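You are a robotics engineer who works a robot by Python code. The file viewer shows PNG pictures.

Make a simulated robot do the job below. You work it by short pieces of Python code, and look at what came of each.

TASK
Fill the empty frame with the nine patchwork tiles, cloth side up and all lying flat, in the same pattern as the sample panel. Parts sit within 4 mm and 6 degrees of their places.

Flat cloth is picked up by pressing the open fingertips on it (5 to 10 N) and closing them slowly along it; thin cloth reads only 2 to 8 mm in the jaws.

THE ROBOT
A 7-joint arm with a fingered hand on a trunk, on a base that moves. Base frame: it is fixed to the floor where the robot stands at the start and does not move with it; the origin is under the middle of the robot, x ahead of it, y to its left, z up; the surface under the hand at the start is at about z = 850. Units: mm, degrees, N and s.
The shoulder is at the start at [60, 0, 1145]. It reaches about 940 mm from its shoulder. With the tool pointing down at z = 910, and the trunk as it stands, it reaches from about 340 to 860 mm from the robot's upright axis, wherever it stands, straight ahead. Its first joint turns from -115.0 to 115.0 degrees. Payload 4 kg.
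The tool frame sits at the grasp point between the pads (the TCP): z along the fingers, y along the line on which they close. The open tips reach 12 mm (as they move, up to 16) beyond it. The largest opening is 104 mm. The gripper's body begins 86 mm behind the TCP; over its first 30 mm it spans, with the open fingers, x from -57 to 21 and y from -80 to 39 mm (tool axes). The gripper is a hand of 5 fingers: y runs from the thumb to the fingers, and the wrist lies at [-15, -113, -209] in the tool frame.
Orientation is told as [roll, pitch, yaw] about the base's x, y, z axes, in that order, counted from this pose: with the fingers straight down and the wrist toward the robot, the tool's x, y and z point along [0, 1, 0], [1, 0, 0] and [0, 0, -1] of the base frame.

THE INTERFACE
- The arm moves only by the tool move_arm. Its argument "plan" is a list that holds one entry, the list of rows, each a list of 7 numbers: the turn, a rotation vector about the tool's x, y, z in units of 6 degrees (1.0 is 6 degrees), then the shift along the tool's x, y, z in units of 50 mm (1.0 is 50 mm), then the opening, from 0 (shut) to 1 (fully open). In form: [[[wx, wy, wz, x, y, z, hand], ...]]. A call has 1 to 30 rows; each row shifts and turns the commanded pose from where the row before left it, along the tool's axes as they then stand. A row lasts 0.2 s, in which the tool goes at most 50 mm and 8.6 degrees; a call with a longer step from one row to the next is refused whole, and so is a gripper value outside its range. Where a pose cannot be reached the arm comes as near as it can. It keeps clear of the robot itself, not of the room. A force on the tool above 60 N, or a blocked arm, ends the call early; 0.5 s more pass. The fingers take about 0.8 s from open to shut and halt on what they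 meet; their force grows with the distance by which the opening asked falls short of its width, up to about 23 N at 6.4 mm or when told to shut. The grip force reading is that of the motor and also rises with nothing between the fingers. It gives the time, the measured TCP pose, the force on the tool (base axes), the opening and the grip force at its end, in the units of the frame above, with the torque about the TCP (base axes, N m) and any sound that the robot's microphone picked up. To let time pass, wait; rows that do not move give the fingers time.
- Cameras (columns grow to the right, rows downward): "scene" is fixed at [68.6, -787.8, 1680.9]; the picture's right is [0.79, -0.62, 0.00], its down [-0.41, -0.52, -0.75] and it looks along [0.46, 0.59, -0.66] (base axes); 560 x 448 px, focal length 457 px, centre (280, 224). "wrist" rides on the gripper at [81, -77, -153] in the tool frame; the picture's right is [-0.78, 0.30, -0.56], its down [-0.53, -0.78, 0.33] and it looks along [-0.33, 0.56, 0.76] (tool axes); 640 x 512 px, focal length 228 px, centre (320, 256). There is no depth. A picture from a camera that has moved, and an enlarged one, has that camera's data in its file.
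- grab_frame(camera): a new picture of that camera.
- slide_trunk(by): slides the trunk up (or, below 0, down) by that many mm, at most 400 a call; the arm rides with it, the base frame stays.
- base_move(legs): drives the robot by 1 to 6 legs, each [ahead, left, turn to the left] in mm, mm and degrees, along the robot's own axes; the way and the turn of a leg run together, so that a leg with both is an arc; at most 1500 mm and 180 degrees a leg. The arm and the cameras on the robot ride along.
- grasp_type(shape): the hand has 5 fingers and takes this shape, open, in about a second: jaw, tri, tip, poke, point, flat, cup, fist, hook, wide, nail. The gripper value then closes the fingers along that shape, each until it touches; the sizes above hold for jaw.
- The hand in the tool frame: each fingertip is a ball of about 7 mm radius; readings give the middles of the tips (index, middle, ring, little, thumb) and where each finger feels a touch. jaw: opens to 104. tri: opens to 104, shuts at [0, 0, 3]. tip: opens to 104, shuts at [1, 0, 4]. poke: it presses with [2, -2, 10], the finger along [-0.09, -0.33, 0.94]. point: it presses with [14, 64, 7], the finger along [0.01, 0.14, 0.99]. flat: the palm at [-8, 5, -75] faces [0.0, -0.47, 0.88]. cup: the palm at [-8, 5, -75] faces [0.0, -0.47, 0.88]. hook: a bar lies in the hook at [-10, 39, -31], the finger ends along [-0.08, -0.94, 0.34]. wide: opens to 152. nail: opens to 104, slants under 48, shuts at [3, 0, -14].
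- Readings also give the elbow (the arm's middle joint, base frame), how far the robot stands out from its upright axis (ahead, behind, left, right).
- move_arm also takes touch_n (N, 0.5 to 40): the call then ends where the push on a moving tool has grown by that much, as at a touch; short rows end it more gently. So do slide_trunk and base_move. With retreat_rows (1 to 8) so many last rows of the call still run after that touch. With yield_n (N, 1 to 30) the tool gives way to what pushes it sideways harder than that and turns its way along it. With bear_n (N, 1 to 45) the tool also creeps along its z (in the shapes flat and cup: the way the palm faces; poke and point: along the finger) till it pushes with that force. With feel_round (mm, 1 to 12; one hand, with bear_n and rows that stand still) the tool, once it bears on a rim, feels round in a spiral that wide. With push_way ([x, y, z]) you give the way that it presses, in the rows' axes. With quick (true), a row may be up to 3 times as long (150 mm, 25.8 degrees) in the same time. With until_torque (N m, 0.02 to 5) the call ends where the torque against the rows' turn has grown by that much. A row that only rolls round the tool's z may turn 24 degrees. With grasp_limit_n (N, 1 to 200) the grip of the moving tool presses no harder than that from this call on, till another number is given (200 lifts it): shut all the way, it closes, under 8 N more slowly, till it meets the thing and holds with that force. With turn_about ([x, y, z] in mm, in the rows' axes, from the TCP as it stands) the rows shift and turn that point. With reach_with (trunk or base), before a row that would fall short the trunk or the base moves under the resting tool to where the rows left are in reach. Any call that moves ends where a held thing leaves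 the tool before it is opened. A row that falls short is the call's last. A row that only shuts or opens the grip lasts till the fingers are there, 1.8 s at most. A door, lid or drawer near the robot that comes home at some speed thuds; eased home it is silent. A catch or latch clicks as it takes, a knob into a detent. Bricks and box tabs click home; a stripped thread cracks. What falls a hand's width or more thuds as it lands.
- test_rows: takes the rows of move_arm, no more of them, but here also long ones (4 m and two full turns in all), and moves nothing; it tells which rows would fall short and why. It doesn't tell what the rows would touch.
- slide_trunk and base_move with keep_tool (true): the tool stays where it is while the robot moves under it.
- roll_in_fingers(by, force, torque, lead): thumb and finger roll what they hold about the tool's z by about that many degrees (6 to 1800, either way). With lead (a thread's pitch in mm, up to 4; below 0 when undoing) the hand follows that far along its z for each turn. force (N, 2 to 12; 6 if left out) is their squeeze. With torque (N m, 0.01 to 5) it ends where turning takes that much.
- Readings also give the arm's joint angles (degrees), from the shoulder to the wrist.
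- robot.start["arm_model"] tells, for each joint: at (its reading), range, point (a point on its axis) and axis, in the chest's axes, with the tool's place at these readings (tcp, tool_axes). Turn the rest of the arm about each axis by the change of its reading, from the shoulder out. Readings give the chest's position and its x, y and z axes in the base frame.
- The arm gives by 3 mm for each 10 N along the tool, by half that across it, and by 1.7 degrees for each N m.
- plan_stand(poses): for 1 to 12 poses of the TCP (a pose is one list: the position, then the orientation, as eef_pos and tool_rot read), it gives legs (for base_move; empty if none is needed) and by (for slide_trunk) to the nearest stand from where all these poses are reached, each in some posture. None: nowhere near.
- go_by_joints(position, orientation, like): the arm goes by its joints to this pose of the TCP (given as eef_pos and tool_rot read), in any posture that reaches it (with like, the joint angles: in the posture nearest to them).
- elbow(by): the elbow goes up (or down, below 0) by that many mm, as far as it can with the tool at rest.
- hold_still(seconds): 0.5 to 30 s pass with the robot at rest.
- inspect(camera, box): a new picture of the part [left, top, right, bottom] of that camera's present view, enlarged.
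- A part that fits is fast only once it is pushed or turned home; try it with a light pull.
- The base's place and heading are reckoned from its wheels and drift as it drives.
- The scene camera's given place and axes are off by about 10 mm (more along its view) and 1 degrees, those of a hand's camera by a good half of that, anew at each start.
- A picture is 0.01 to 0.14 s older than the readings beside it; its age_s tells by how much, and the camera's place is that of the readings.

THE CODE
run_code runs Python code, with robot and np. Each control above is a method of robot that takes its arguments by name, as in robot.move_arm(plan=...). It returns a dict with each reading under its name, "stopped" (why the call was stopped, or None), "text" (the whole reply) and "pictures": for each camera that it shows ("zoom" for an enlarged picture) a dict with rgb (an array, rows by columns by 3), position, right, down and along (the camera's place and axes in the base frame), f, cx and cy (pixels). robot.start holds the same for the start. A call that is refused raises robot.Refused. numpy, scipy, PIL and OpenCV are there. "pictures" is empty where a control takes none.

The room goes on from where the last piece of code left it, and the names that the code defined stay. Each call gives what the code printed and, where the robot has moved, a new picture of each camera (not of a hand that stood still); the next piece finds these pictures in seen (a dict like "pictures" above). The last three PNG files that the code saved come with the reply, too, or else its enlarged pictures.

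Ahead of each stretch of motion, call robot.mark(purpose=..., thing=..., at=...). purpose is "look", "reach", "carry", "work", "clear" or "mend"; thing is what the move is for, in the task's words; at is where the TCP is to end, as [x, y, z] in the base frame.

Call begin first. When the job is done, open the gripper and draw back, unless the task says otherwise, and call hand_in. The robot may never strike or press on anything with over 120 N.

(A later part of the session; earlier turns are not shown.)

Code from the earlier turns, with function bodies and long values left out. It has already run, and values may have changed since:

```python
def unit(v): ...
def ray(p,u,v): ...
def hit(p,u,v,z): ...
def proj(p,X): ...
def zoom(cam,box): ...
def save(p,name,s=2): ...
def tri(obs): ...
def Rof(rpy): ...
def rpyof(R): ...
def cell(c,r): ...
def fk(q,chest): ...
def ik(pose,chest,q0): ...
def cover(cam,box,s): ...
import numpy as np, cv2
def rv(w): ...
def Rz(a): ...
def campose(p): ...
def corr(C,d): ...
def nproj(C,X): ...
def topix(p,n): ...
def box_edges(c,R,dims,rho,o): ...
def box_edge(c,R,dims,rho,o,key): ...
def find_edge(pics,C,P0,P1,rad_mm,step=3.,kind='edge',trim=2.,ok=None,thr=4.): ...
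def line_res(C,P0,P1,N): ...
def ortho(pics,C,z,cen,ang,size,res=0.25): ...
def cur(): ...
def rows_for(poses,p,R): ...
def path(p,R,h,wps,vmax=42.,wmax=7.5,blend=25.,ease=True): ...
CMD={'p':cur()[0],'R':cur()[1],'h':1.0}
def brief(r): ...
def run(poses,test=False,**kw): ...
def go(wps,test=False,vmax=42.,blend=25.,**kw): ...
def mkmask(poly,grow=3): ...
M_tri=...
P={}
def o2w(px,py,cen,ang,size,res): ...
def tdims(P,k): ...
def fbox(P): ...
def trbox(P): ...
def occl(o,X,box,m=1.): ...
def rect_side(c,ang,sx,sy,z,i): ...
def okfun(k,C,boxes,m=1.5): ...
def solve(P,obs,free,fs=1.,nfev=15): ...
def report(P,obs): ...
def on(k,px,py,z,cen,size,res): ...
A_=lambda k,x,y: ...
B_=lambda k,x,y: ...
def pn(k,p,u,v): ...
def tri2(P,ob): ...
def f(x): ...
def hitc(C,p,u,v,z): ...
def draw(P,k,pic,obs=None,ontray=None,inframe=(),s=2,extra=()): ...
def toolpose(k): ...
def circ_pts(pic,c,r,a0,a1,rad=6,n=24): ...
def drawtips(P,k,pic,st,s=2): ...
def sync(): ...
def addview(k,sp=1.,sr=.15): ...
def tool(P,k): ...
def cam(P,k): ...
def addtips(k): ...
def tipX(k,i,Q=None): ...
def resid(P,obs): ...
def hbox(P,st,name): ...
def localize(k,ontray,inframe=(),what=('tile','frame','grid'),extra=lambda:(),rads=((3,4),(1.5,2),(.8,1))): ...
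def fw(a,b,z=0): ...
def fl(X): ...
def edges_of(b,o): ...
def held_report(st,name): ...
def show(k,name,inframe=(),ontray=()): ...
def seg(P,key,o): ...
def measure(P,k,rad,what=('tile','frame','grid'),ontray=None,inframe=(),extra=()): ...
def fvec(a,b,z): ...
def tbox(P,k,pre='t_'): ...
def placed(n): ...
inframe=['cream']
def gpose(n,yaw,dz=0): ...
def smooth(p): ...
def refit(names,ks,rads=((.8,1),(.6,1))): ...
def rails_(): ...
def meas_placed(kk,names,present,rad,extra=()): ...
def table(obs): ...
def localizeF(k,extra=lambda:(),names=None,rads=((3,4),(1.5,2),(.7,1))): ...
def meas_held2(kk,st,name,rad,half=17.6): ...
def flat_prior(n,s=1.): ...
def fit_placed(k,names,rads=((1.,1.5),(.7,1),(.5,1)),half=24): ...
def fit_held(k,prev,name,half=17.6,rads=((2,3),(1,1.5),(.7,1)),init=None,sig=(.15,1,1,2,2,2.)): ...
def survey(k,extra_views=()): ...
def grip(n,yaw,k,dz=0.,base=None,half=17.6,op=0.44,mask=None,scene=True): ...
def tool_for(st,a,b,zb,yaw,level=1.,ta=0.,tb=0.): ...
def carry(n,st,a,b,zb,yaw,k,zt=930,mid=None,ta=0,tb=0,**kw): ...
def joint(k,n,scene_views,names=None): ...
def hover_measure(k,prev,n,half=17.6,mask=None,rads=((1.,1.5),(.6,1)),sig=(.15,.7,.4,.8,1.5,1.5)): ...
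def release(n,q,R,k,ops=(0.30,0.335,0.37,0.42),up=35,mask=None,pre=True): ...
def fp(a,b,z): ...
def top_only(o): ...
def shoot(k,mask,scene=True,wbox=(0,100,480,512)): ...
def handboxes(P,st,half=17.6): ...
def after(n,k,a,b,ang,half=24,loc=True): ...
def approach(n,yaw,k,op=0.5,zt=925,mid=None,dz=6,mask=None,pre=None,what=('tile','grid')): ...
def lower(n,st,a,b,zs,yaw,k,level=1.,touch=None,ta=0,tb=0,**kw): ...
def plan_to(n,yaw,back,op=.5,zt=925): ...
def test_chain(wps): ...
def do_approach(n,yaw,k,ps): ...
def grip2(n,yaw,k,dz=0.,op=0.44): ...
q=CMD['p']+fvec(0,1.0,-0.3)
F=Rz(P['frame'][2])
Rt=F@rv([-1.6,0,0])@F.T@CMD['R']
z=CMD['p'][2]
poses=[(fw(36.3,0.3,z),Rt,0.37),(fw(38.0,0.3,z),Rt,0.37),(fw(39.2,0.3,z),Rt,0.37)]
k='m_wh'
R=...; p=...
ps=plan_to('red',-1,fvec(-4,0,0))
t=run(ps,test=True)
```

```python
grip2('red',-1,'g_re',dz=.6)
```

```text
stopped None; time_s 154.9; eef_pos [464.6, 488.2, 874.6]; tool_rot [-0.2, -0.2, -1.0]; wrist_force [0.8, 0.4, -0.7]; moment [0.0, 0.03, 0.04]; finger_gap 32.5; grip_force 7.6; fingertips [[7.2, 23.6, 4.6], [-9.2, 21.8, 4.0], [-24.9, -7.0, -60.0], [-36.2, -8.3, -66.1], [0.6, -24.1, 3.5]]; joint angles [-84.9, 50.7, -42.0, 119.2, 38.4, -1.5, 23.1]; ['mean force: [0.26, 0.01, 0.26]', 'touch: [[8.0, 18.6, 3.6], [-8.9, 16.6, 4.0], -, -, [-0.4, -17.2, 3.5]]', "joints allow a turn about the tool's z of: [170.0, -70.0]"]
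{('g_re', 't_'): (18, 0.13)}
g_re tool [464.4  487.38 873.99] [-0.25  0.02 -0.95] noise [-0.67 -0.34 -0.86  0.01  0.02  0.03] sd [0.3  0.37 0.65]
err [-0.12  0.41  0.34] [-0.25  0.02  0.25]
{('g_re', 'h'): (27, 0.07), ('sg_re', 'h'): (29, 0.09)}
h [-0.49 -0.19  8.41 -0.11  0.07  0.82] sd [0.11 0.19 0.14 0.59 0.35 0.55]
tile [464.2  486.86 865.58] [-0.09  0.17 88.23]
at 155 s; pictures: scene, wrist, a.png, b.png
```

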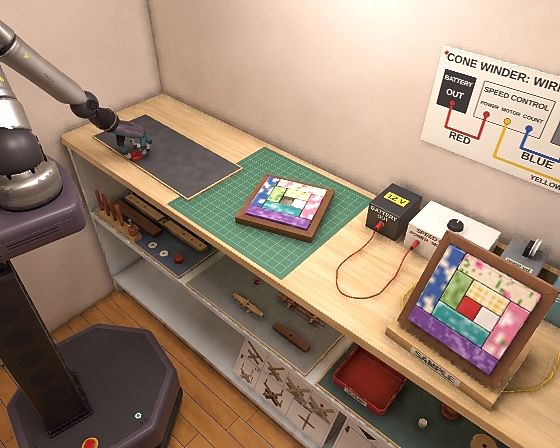

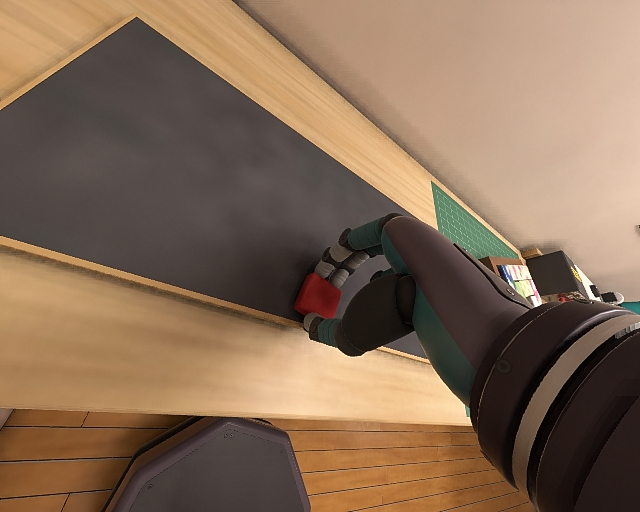

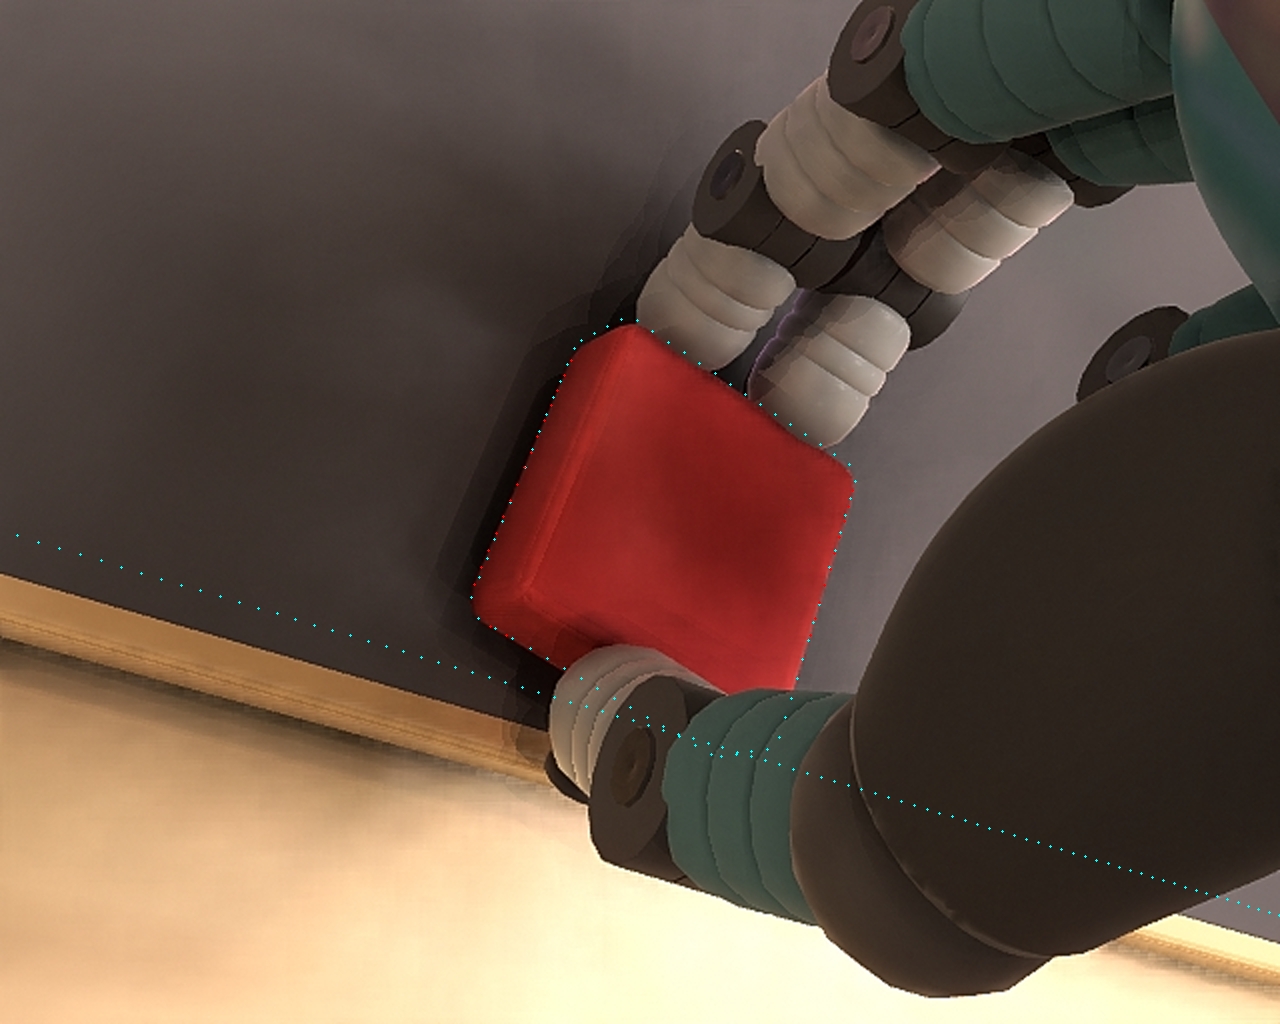

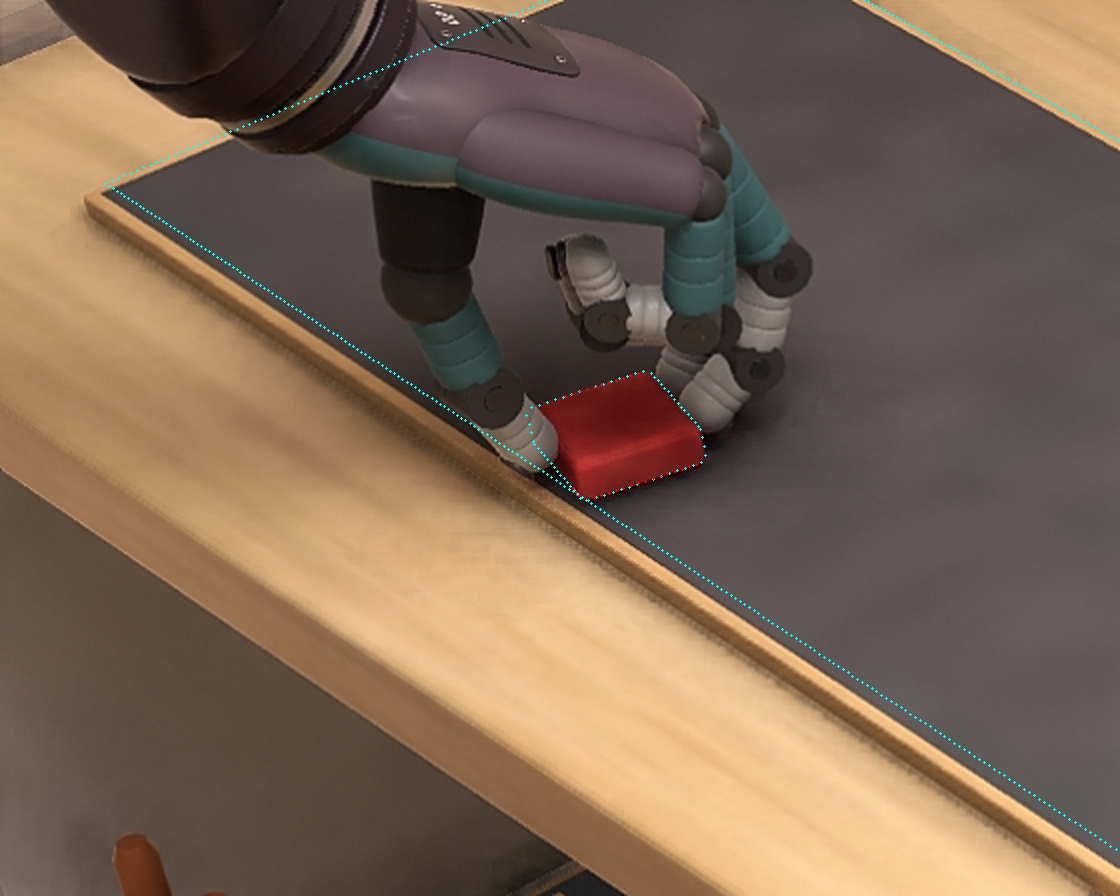

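```python
carry('red','g_re',0.0,0.5,23,-90,'h_re',zt=932,sig=(.15,.6,.25,.6,.6,1.))
```

```text
every row is in reach
stopped None; time_s 159.3; eef_pos [695.6, -3.0, 904.6]; tool_rot [0.2, 0.1, -58.0]; wrist_force [0.9, 1.1, -0.5]; moment [0.0, 0.02, 0.02]; finger_gap 31.9; grip_force 8.2; fingertips [[10.1, 23.2, 3.5], [-9.2, 21.8, 4.0], [-24.8, -4.9, -65.5], [-37.2, -5.2, -70.0], [-0.6, -24.3, 3.0]]; joint angles [-17.0, 63.3, -49.7, 84.9, 37.4, 21.9, 24.1]; ['touch: [[9.8, 18.1, 3.9], [-9.1, 17.5, 3.3], -, -, [-0.4, -18.0, 2.7]]', "joints allow a turn about the tool's z of: [100.0, -160.0]"]
{('h_re', 'grid'): (68, 0.09), ('h_re', 'fout'): (54, 0.05), ('h_re', 'f_'): (314, 0.06)}
h_re tool [695.36  -3.05 905.88] [  0.22   0.21 -57.99] noise [-1.15  1.19  0.81  0.05  0.05  0.05] sd [0.06 0.06 0.07]
err(frame axes) [-1.32 -4.32 -1.37] [ 0.26  0.16 -0.18]
{('h_re', 'h'): (27, 0.06), ('sh_re', 'h'): (22, 0.69)}
h [-0.43 -0.15  8.76 -0.23  0.19  0.63] sd [0.1  0.14 0.18 0.55 0.54 0.48]
held red centre [-1.3  -3.73 27.2 ] euler [-0.01 -0.41  0.  ] 
 bottom corners [[16.37, -21.35, 21.16], [-18.97, -21.35, 21.15], [16.37, 13.99, 21.42], [-18.97, 13.98, 21.41]] half 90.6346161658465
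at 159 s; pictures: scene, wrist, a.png, b.png
```

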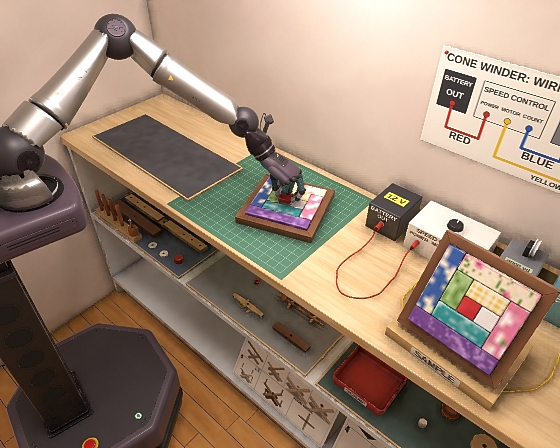

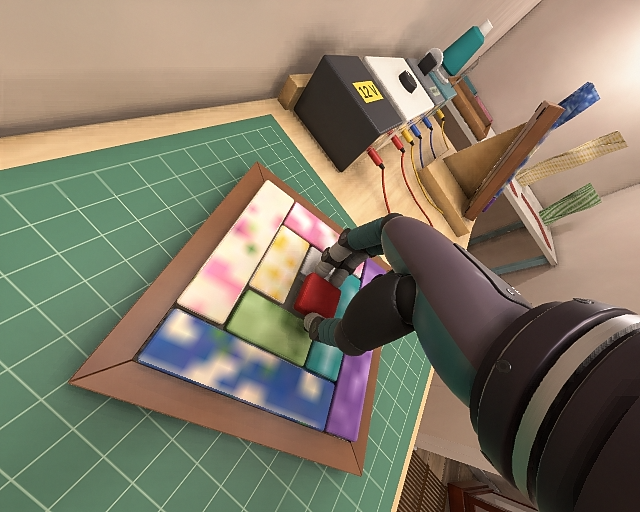

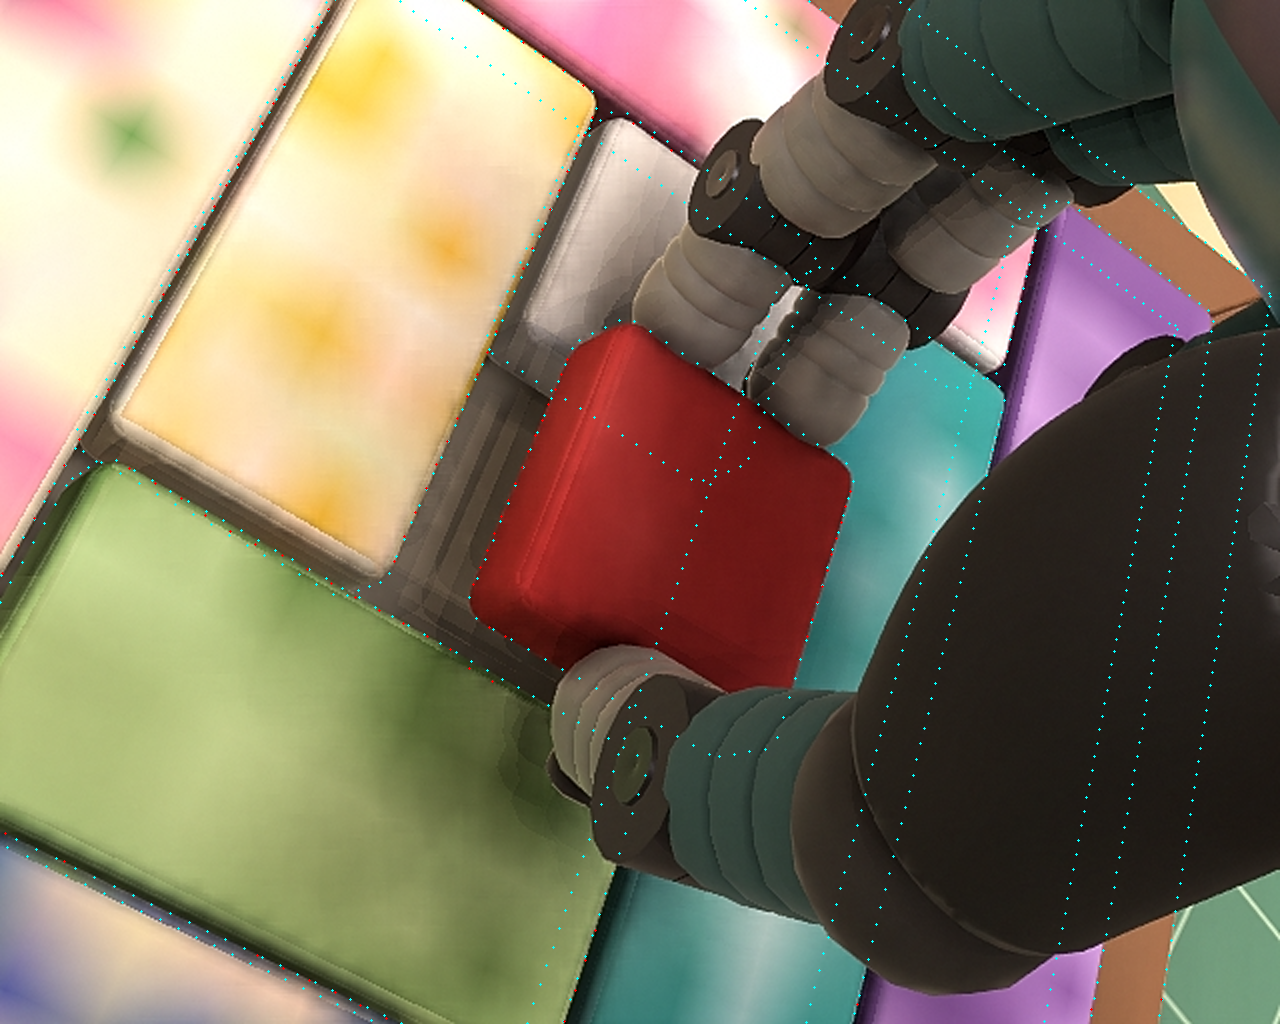

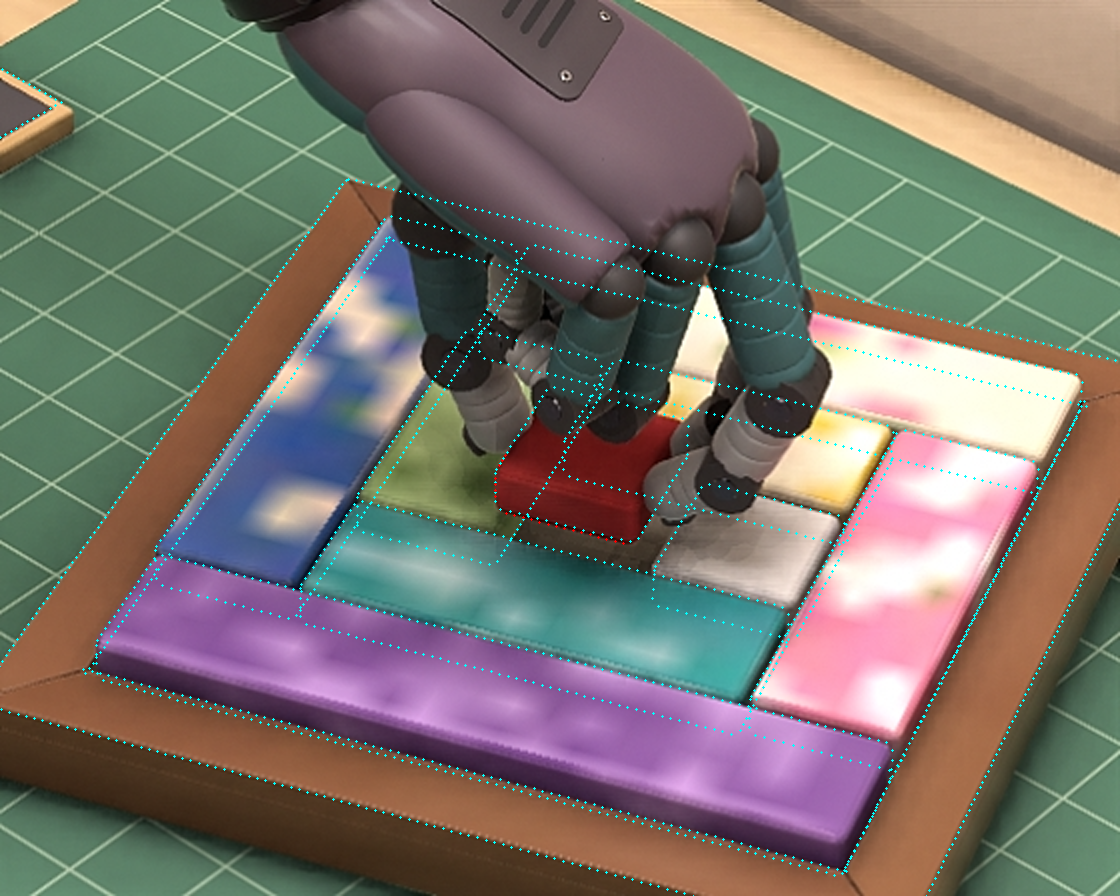

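```python
lower('red','h_re',0.0,-0.1,[19.5,17.3],-90,'i_re',sig=(.15,.5,.2,.5,.5,1.))
```

```text
stopped None; time_s 160.0; eef_pos [700.6, -1.0, 901.4]; tool_rot [0.1, 0.4, -58.1]; wrist_force [0.0, 0.0, -1.1]; moment [-0.02, -0.02, -0.01]; finger_gap 31.3; grip_force 8.4; fingertips [[10.1, 23.2, 3.5], [-8.1, 21.6, 3.5], [-25.2, -4.9, -64.1], [-37.0, -5.0, -70.3], [1.2, -24.2, 3.1]]; joint angles [-16.9, 64.3, -49.8, 83.5, 37.3, 23.0, 24.8]; ['touch: [[10.1, 18.4, 4.2], [-9.0, 17.2, 3.9], -, -, [1.0, -17.9, 2.5]]', "joints allow a turn about the tool's z of: [100.0, -160.0]"]
{('i_re', 'grid'): (69, 0.07), ('i_re', 'fout'): (52, 0.04), ('i_re', 'f_'): (319, 0.06)}
i_re tool [699.92  -1.28 902.15] [ -0.03   0.65 -57.97] noise [-0.88  1.22  0.26  0.06  0.   -0.05] sd [0.06 0.06 0.07]
err(frame axes) [-0.44  1.12  0.26] [0.16 0.42 0.02]
{('i_re', 'h'): (13, 0.15), ('si_re', 'h'): (22, 0.29)}
h [-0.24  0.02  9.01  0.11  0.5   0.5 ] sd [0.11 0.14 0.17 0.47 0.47 0.55]
held red centre [-0.33  1.23 23.22] euler [ 0.76 -0.46  0.16] 
 bottom corners [[17.3, -16.34, 16.93], [-18.03, -16.44, 17.4], [17.21, 19.0, 17.22], [-18.13, 18.9, 17.68]] half 90.6346161658465
at 160 s; pictures: scene, wrist, a.png, b.png
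```

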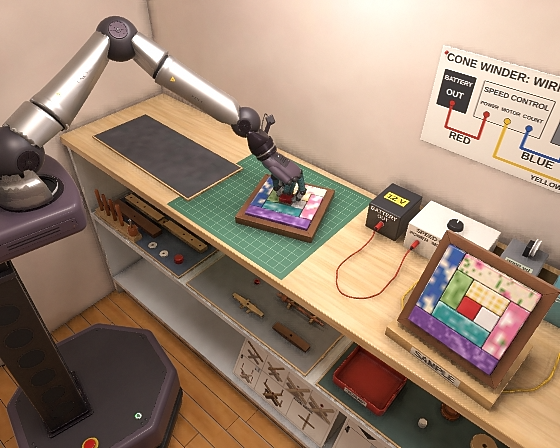

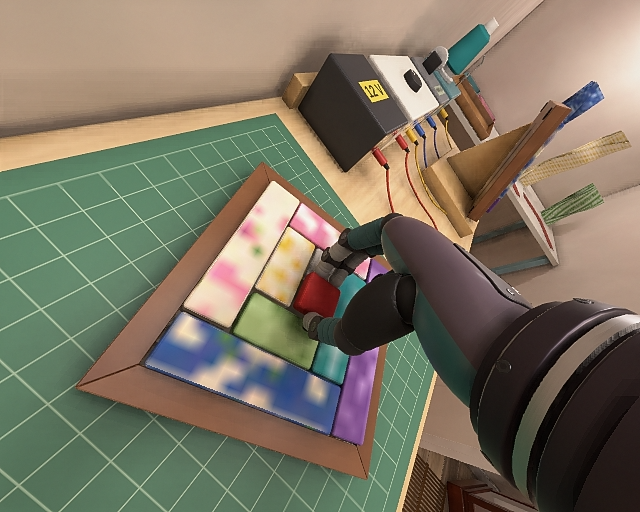

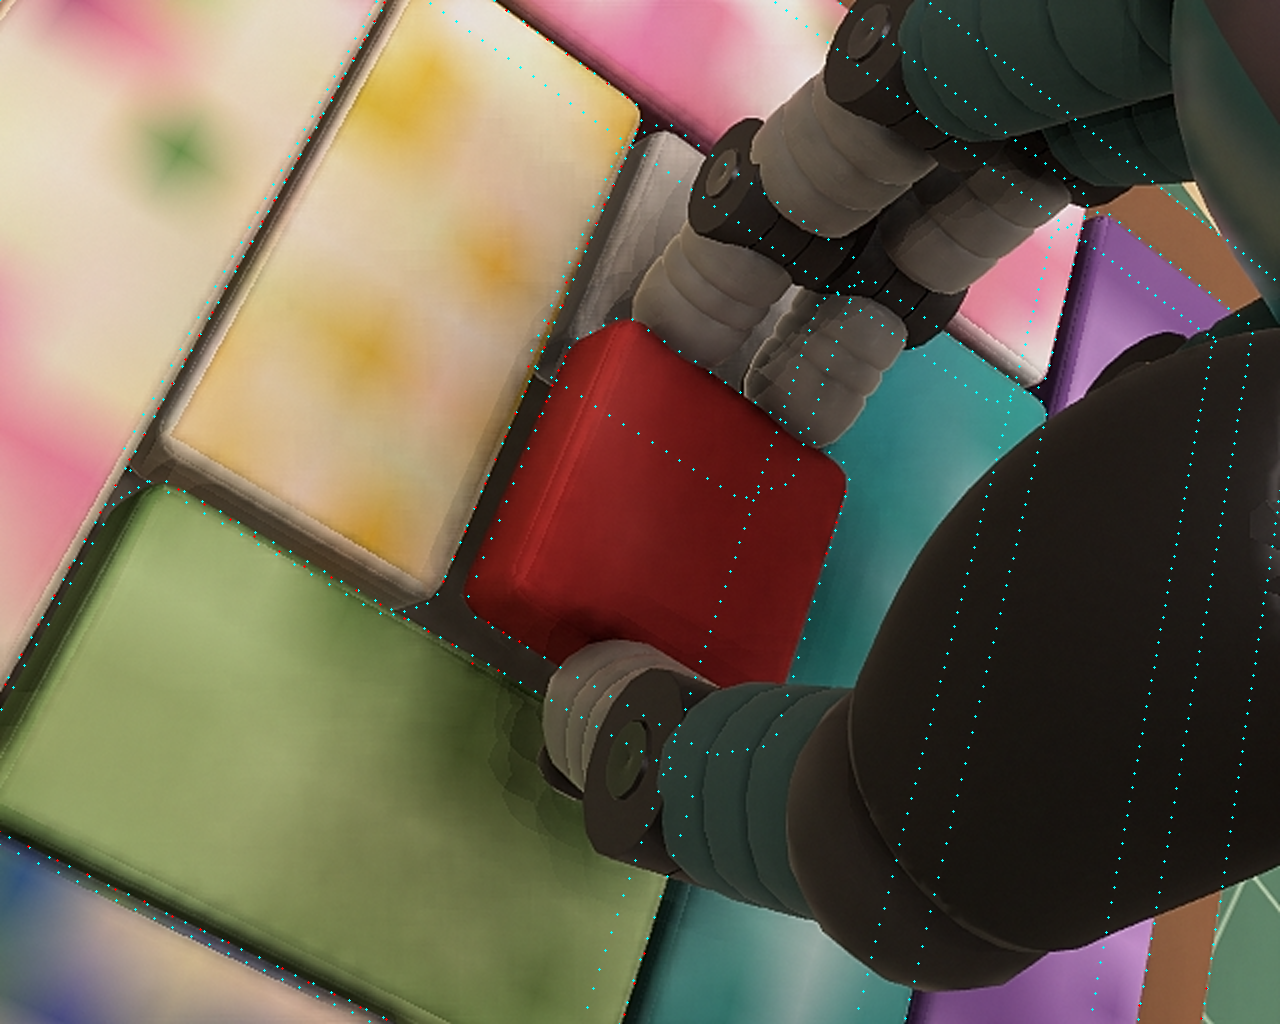

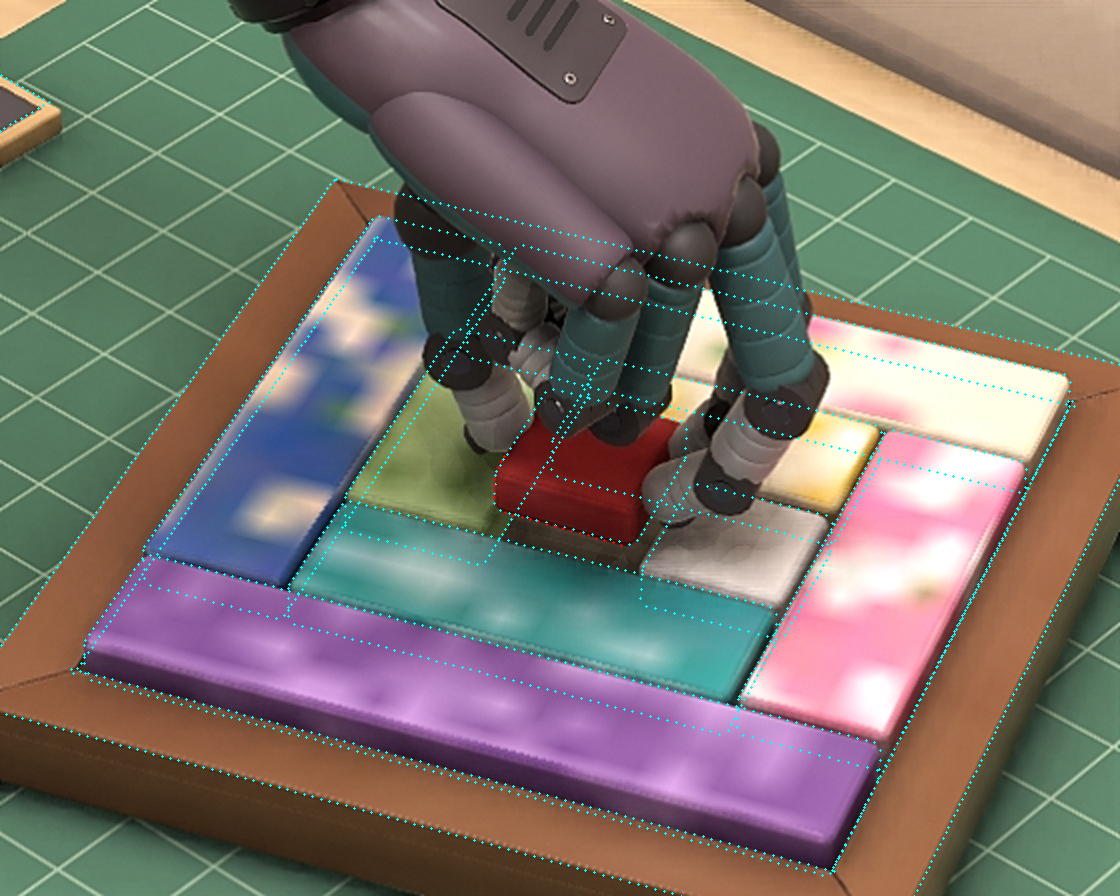

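```python
lower('red','i_re',0.0,0.05,[16.6,15.2,13.4,12.2],-90,'j_re',level=.6,touch=2.0,sig=(.15,.5,.2,.8,.8,1.))
```

```text
stopped None; time_s 161.2; eef_pos [700.7, -1.5, 896.2]; tool_rot [-0.3, 0.0, -58.0]; wrist_force [-0.5, 0.2, 0.7]; moment [0.04, 0.0, 0.03]; finger_gap 31.1; grip_force 8.3; fingertips [[10.1, 23.2, 3.5], [-8.1, 21.6, 3.5], [-25.2, -4.9, -64.1], [-37.0, -5.0, -70.3], [1.2, -24.2, 3.1]]; joint angles [-17.2, 65.3, -50.0, 83.4, 37.3, 22.3, 25.4]; ['touch: [[9.5, 17.9, 3.5], [-7.6, 16.5, 3.5], -, -, [1.0, -19.6, 5.1]]', "joints allow a turn about the tool's z of: [100.0, -160.0]"]
{('j_re', 'grid'): (63, 0.07), ('j_re', 'fout'): (54, 0.03), ('j_re', 'f_'): (316, 0.06)}
j_re tool [700.12  -1.64 896.35] [ -0.36   0.01 -57.98] noise [-0.71  0.45 -0.08  0.02  0.01 -0.05] sd [0.06 0.06 0.06]
err(frame axes) [ 0.19  1.13 -0.69] [-0.06  0.08  0.15]
{('j_re', 'h'): (18, 0.03), ('sj_re', 'h'): (21, 0.38)}
h [-0.21  0.04  9.22 -0.06  0.77  1.04] sd [0.1  0.13 0.16 0.67 0.66 0.44]
held red centre [ 0.2   1.2  17.22] euler [-0.05 -0.41 -0.4 ] 
 bottom corners [[17.75, -16.54, 11.2], [-17.59, -16.3, 11.17], [17.99, 18.79, 11.45], [-17.34, 19.04, 11.42]] half 90.6346161658465
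at 161 s; pictures: scene, wrist, a.png, b.png
```

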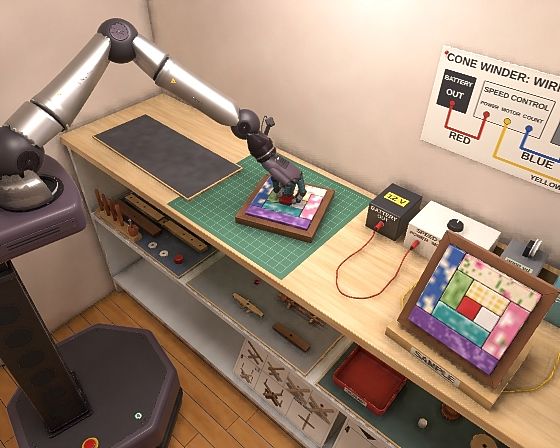

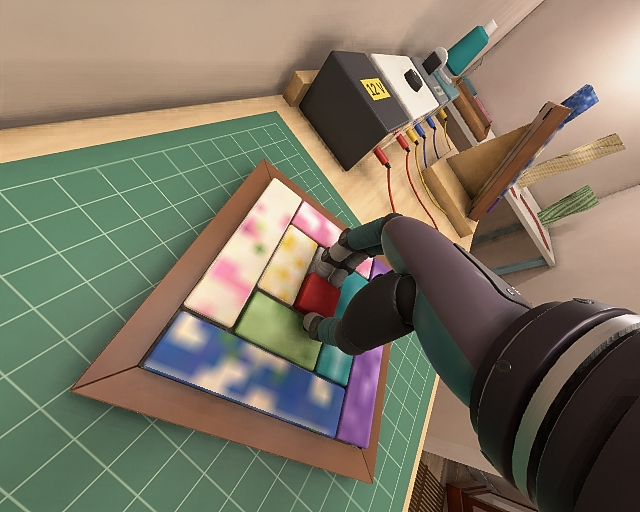

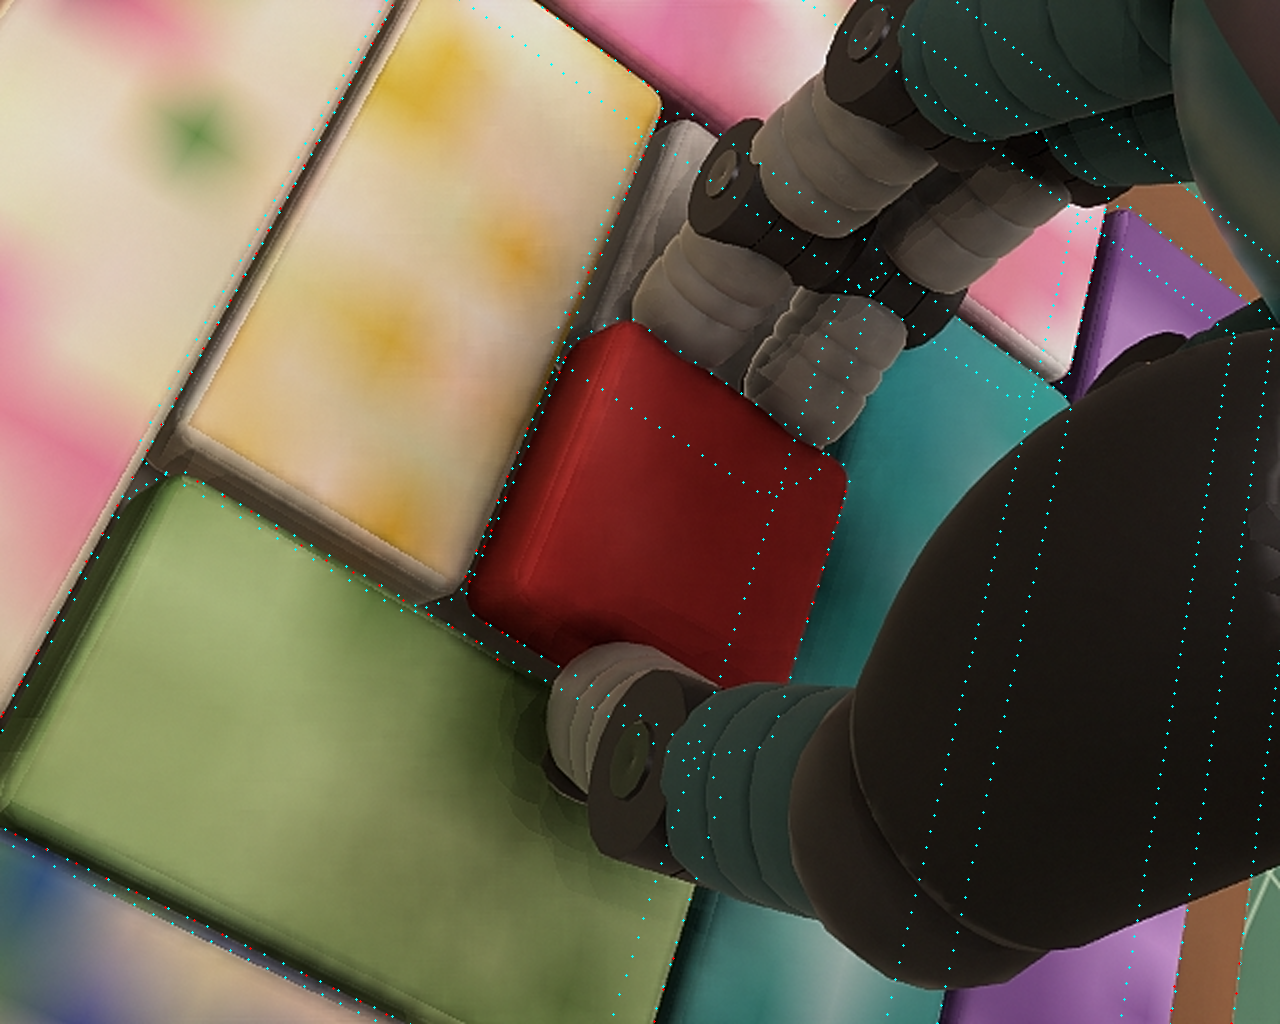

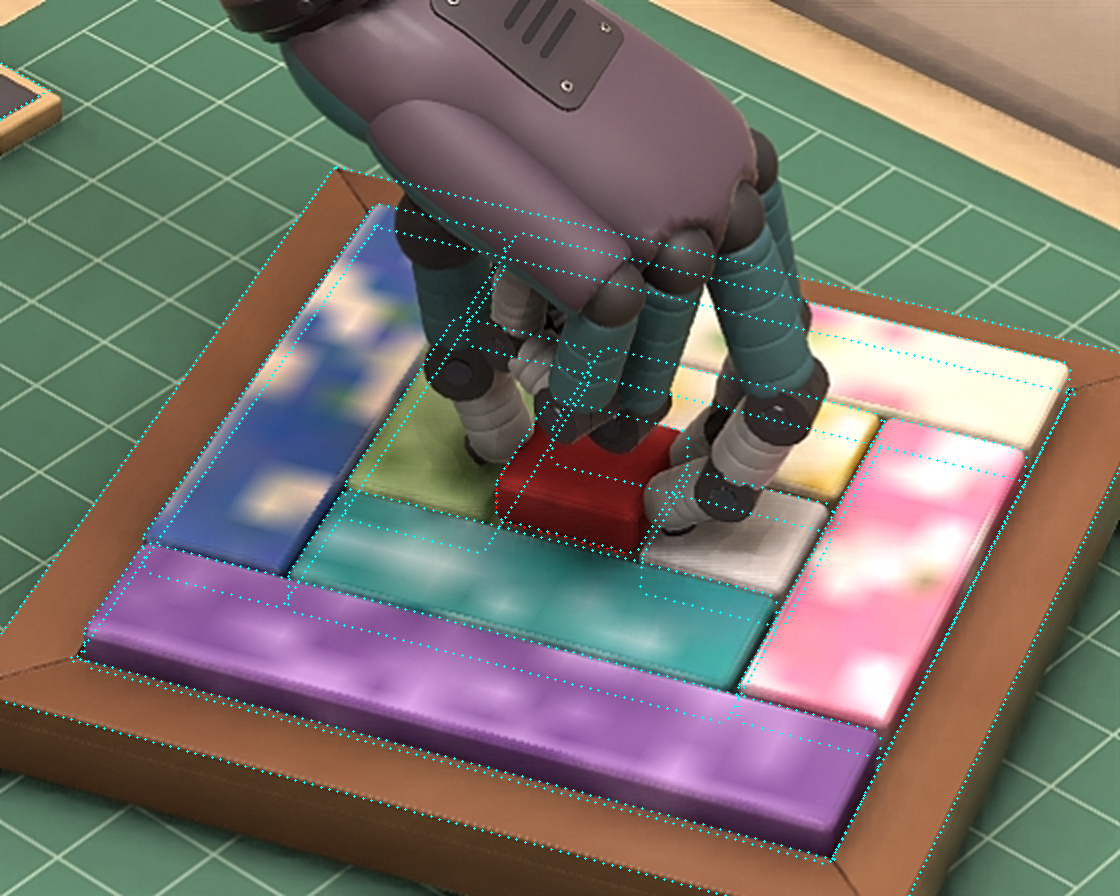

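```python
q=CMD['p']+fvec(0,-1.0,0.5);R=CMD['R']
release('red',q,R,'r_re',up=38)
p,R=localizeF('r_re',extra=lambda:[(fw(0,0,P['frame'][6]+7.5),Rz(P['frame'][2]),np.array([38,38,14.]))],rads=((2.5,3),(1.5,2),(.7,1)));print('err',fl(p)-fl(CMD['p']),fl(p));CMD['p'],CMD['R']=p,R
after('red','r_re',0,0,0,half=24,loc=False)
```

```text
stopped None; time_s 161.6; eef_pos [699.5, -2.0, 896.3]; tool_rot [-0.3, 0.1, -58.0]; wrist_force [0.1, -0.2, 1.5]; moment [0.03, -0.01, 0.0]; finger_gap 31.1; grip_force 8.3; fingertips [[10.1, 23.2, 3.5], [-8.1, 21.6, 3.5], [-25.2, -4.9, -64.1], [-37.0, -5.0, -70.3], [1.2, -24.2, 3.1]]; joint angles [-17.1, 65.2, -49.9, 83.6, 37.3, 22.2, 25.3]; ['touch: [[8.7, 18.0, 3.9], [-8.2, 16.3, 4.2], -, -, [0.6, -20.5, 5.0]]', "joints allow a turn about the tool's z of: [100.0, -160.0]"]
stopped None; time_s 163.7; eef_pos [698.5, -3.1, 935.1]; tool_rot [-0.3, 0.0, -58.0]; wrist_force [-0.3, 0.8, -0.3]; moment [0.02, 0.01, -0.02]; finger_gap 47.0; grip_force 0.0; fingertips [[8.7, 31.4, 3.9], [-8.2, 31.2, 3.4], [-25.1, -6.3, -55.6], [-35.5, -7.7, -62.0], [-0.1, -30.7, 2.5]]; joint angles [-19.1, 62.4, -54.0, 84.1, 38.6, 26.3, 22.9]; ["joints allow a turn about the tool's z of: [100.0, -160.0]"]
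{('r_re', 'grid'): (77, 0.08), ('r_re', 'ffl'): (8, 0.64), ('r_re', 'fout'): (49, 0.06), ('r_re', 'f_'): (323, 0.06)}
r_re tool [698.81  -2.57 934.29] [ -0.33   0.05 -57.98] noise [ 1.01  0.14  0.99  0.09 -0.08  0.02] sd [0.07 0.08 0.07]
err [ 0.1  -0.6  -0.56] [ 0.26 -0.13 64.38]
{('r_re', 'f_'): (20, 0.03), ('sr_re', 'f_'): (18, 0.2)}
red centre [-0.53 -1.26] ang -0.98 a[-18.49 17.44] b[-19.22 16.71] corners [[16.8, -19.2, 1.4], [-18.5, -18.6, 1.4], [17.4, 16.1, 1.4], [-17.9, 16.7, 1.4]] sd [0.14 0.15 0.61 0.15 0.15 0.1 ]
at 164 s; pictures: scene, wrist, a.png, b.png
```

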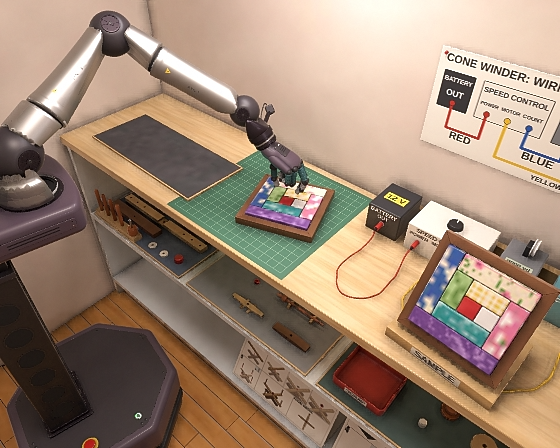

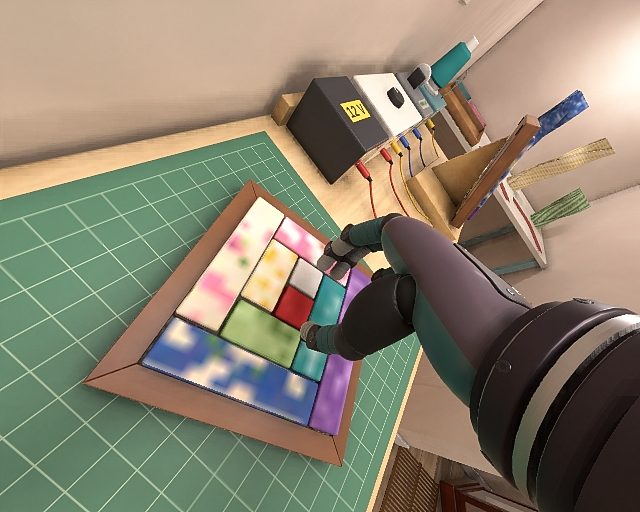

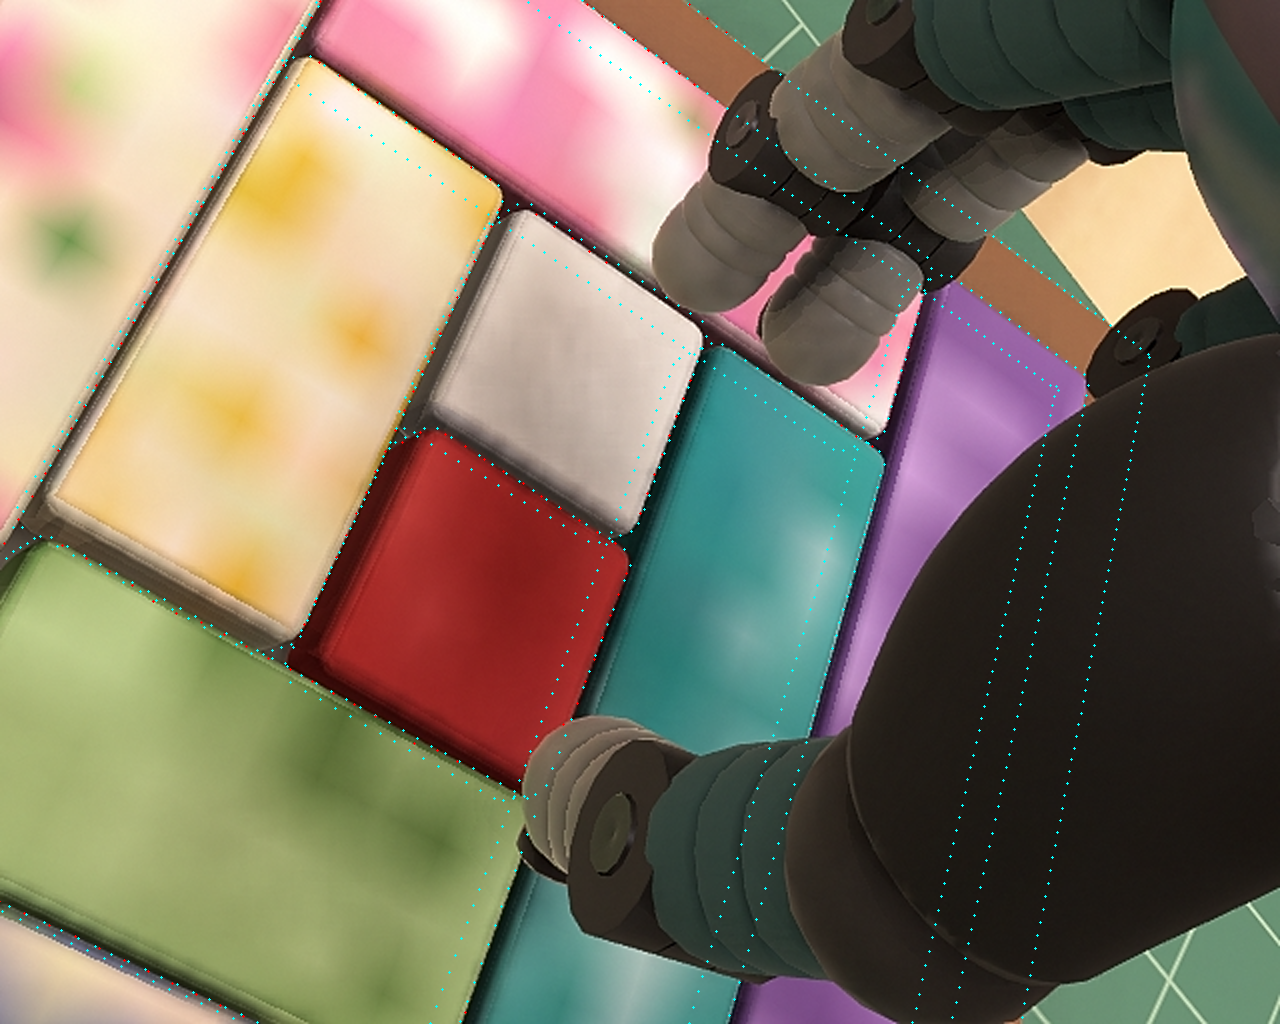

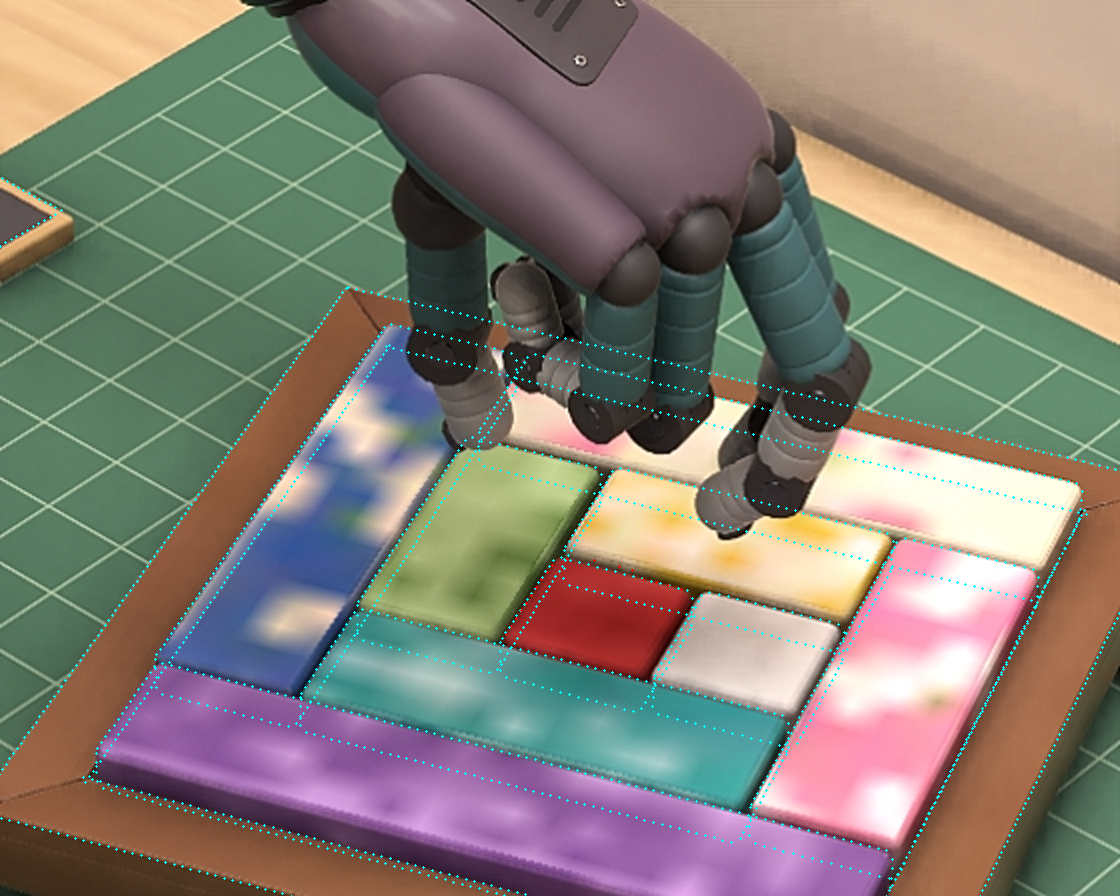

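```python
R=CMD['R'];tgt=np.array([610.,70.,1030.])
wps=[(CMD['p']+[-10,8,35],R,0.7),(tgt,R,1.0)]
t=go(wps,test=True).split('\n')[0];print(t);assert t.startswith('every row')
robot.mark(purpose='clear',thing='frame',at=tgt.tolist())
go(wps)
survey('sF8',['r_re'])
nom=dict(blue=(-72,18),cream=(18,72),pink=(72,0),purple=(0,-72),teal=(0,-36),green=(-36,18),yellow=(18,36),red=(0,0),white=(36,0))
for n in inframe:
    c,Rt,d=tbox(P,n,'f_');e=fl(c)[:2]-nom[n];print(n,e.round(1),round(float(np.linalg.norm(e)),2),P['f_'+n][3:])
save(zoom('scene',[390,225,560,395]),'a.png',1)
save(zoom('scene',[228,160,342,252]),'b.png',1)
```

```text
every row is in reach
stopped None; time_s 165.8; eef_pos [611.2, 74.1, 1027.2]; tool_rot [-0.3, 0.0, -58.0]; wrist_force [0.1, -0.4, 0.3]; moment [0.0, 0.05, -0.02]; finger_gap 98.1; grip_force 0.2; fingertips [[8.8, 58.4, 2.8], [-9.0, 59.6, 3.9], [-25.1, -6.3, -55.6], [-35.5, -7.7, -62.0], [0.2, -59.0, 2.5]]; joint angles [-42.1, 46.6, -68.4, 104.2, 30.7, 29.6, 26.7]; ["joints allow a turn about the tool's z of: [140.0, -230.0]"]
{('sF8', 'f_'): (366, 0.1), ('r_re', 'f_'): (358, 0.04)}
cream centre [18.69 72.84] ang -0.08 a[-52.91 90.30] b[55.07 90.61] corners [[90.3, 90.4, 1.6], [90.2, 55.1, 1.6], [-52.9, 90.6, 1.5], [-52.9, 55.3, 1.5]]
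purple centre [  0.57 -72.76] ang -0.03 a[-88.98 90.13] b[-90.47 -55.05] corners [[90.1, -55.1, 1.5], [90.1, -90.5, 1.5], [-89.0, -55.0, 1.4], [-89.0, -90.4, 1.4]]
pink centre [72.72  0.75] ang -0.02 a[55.03 90.41] b[-52.87 54.36] corners [[90.4, -52.9, 1.5], [55.0, -52.9, 1.5], [90.4, 54.3, 1.5], [55.1, 54.4, 1.5]]
blue centre [-72.75  17.09] ang -0.06 a[-90.49 -55.01] b[-54.50 88.69] corners [[-55.2, -54.5, 1.4], [-90.5, -54.5, 1.4], [-55.0, 88.7, 1.5], [-90.3, 88.7, 1.5]]
teal centre [ -0.22 -36.95] ang 0.25 a[-53.91 53.46] b[-54.85 -19.04] corners [[53.3, -19.0, 1.5], [53.5, -54.4, 1.5], [-53.9, -19.5, 1.5], [-53.8, -54.8, 1.5]]
green centre [-36.96  16.91] ang 0.13 a[-54.71 -19.21] b[-18.77 52.59] corners [[-19.2, -18.7, 1.5], [-54.6, -18.8, 1.5], [-19.4, 52.6, 1.5], [-54.7, 52.5, 1.5]]
yellow centre [18.54 36.99] ang -0.23 a[-17.17 54.25] b[19.18 54.80] corners [[54.3, 54.5, 1.5], [54.1, 19.2, 1.5], [-17.0, 54.8, 1.5], [-17.2, 19.5, 1.5]]
white centre [36.06 -0.37] ang -0.38 a[18.28 53.85] b[-18.15 17.42] corners [[53.6, -18.2, 1.5], [18.3, -17.9, 1.5], [53.8, 17.2, 1.5], [18.5, 17.4, 1.5]]
red centre [-0.57 -1.21] ang -1.10 a[-18.58 17.43] b[-19.21 16.80] corners [[16.8, -19.2, 1.5], [-18.6, -18.5, 1.5], [17.4, 16.1, 1.5], [-17.9, 16.8, 1.5]]
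cream [0.7 0.8] 1.09 [ 1.56 -0.    0.02]
purple [ 0.6 -0.8] 0.95 [ 1.47 -0.    0.01]
pink [0.7 0.7] 1.04 [1.48 0.01 0.01]
blue [-0.8 -0.9] 1.18 [ 1.46 -0.01 -0.03]
teal [-0.2 -0.9] 0.97 [ 1.51 -0.    0.  ]
green [-1.  -1.1] 1.45 [ 1.46 -0.    0.  ]
yellow [0.5 1. ] 1.13 [ 1.51  0.01 -0.  ]
white [ 0.1 -0.4] 0.37 [1.49 0.   0.  ]
red [-0.6 -1.2] 1.34 [ 1.48  0.   -0.  ]
at 166 s; pictures: scene, wrist, c.png, a.png, b.png
```

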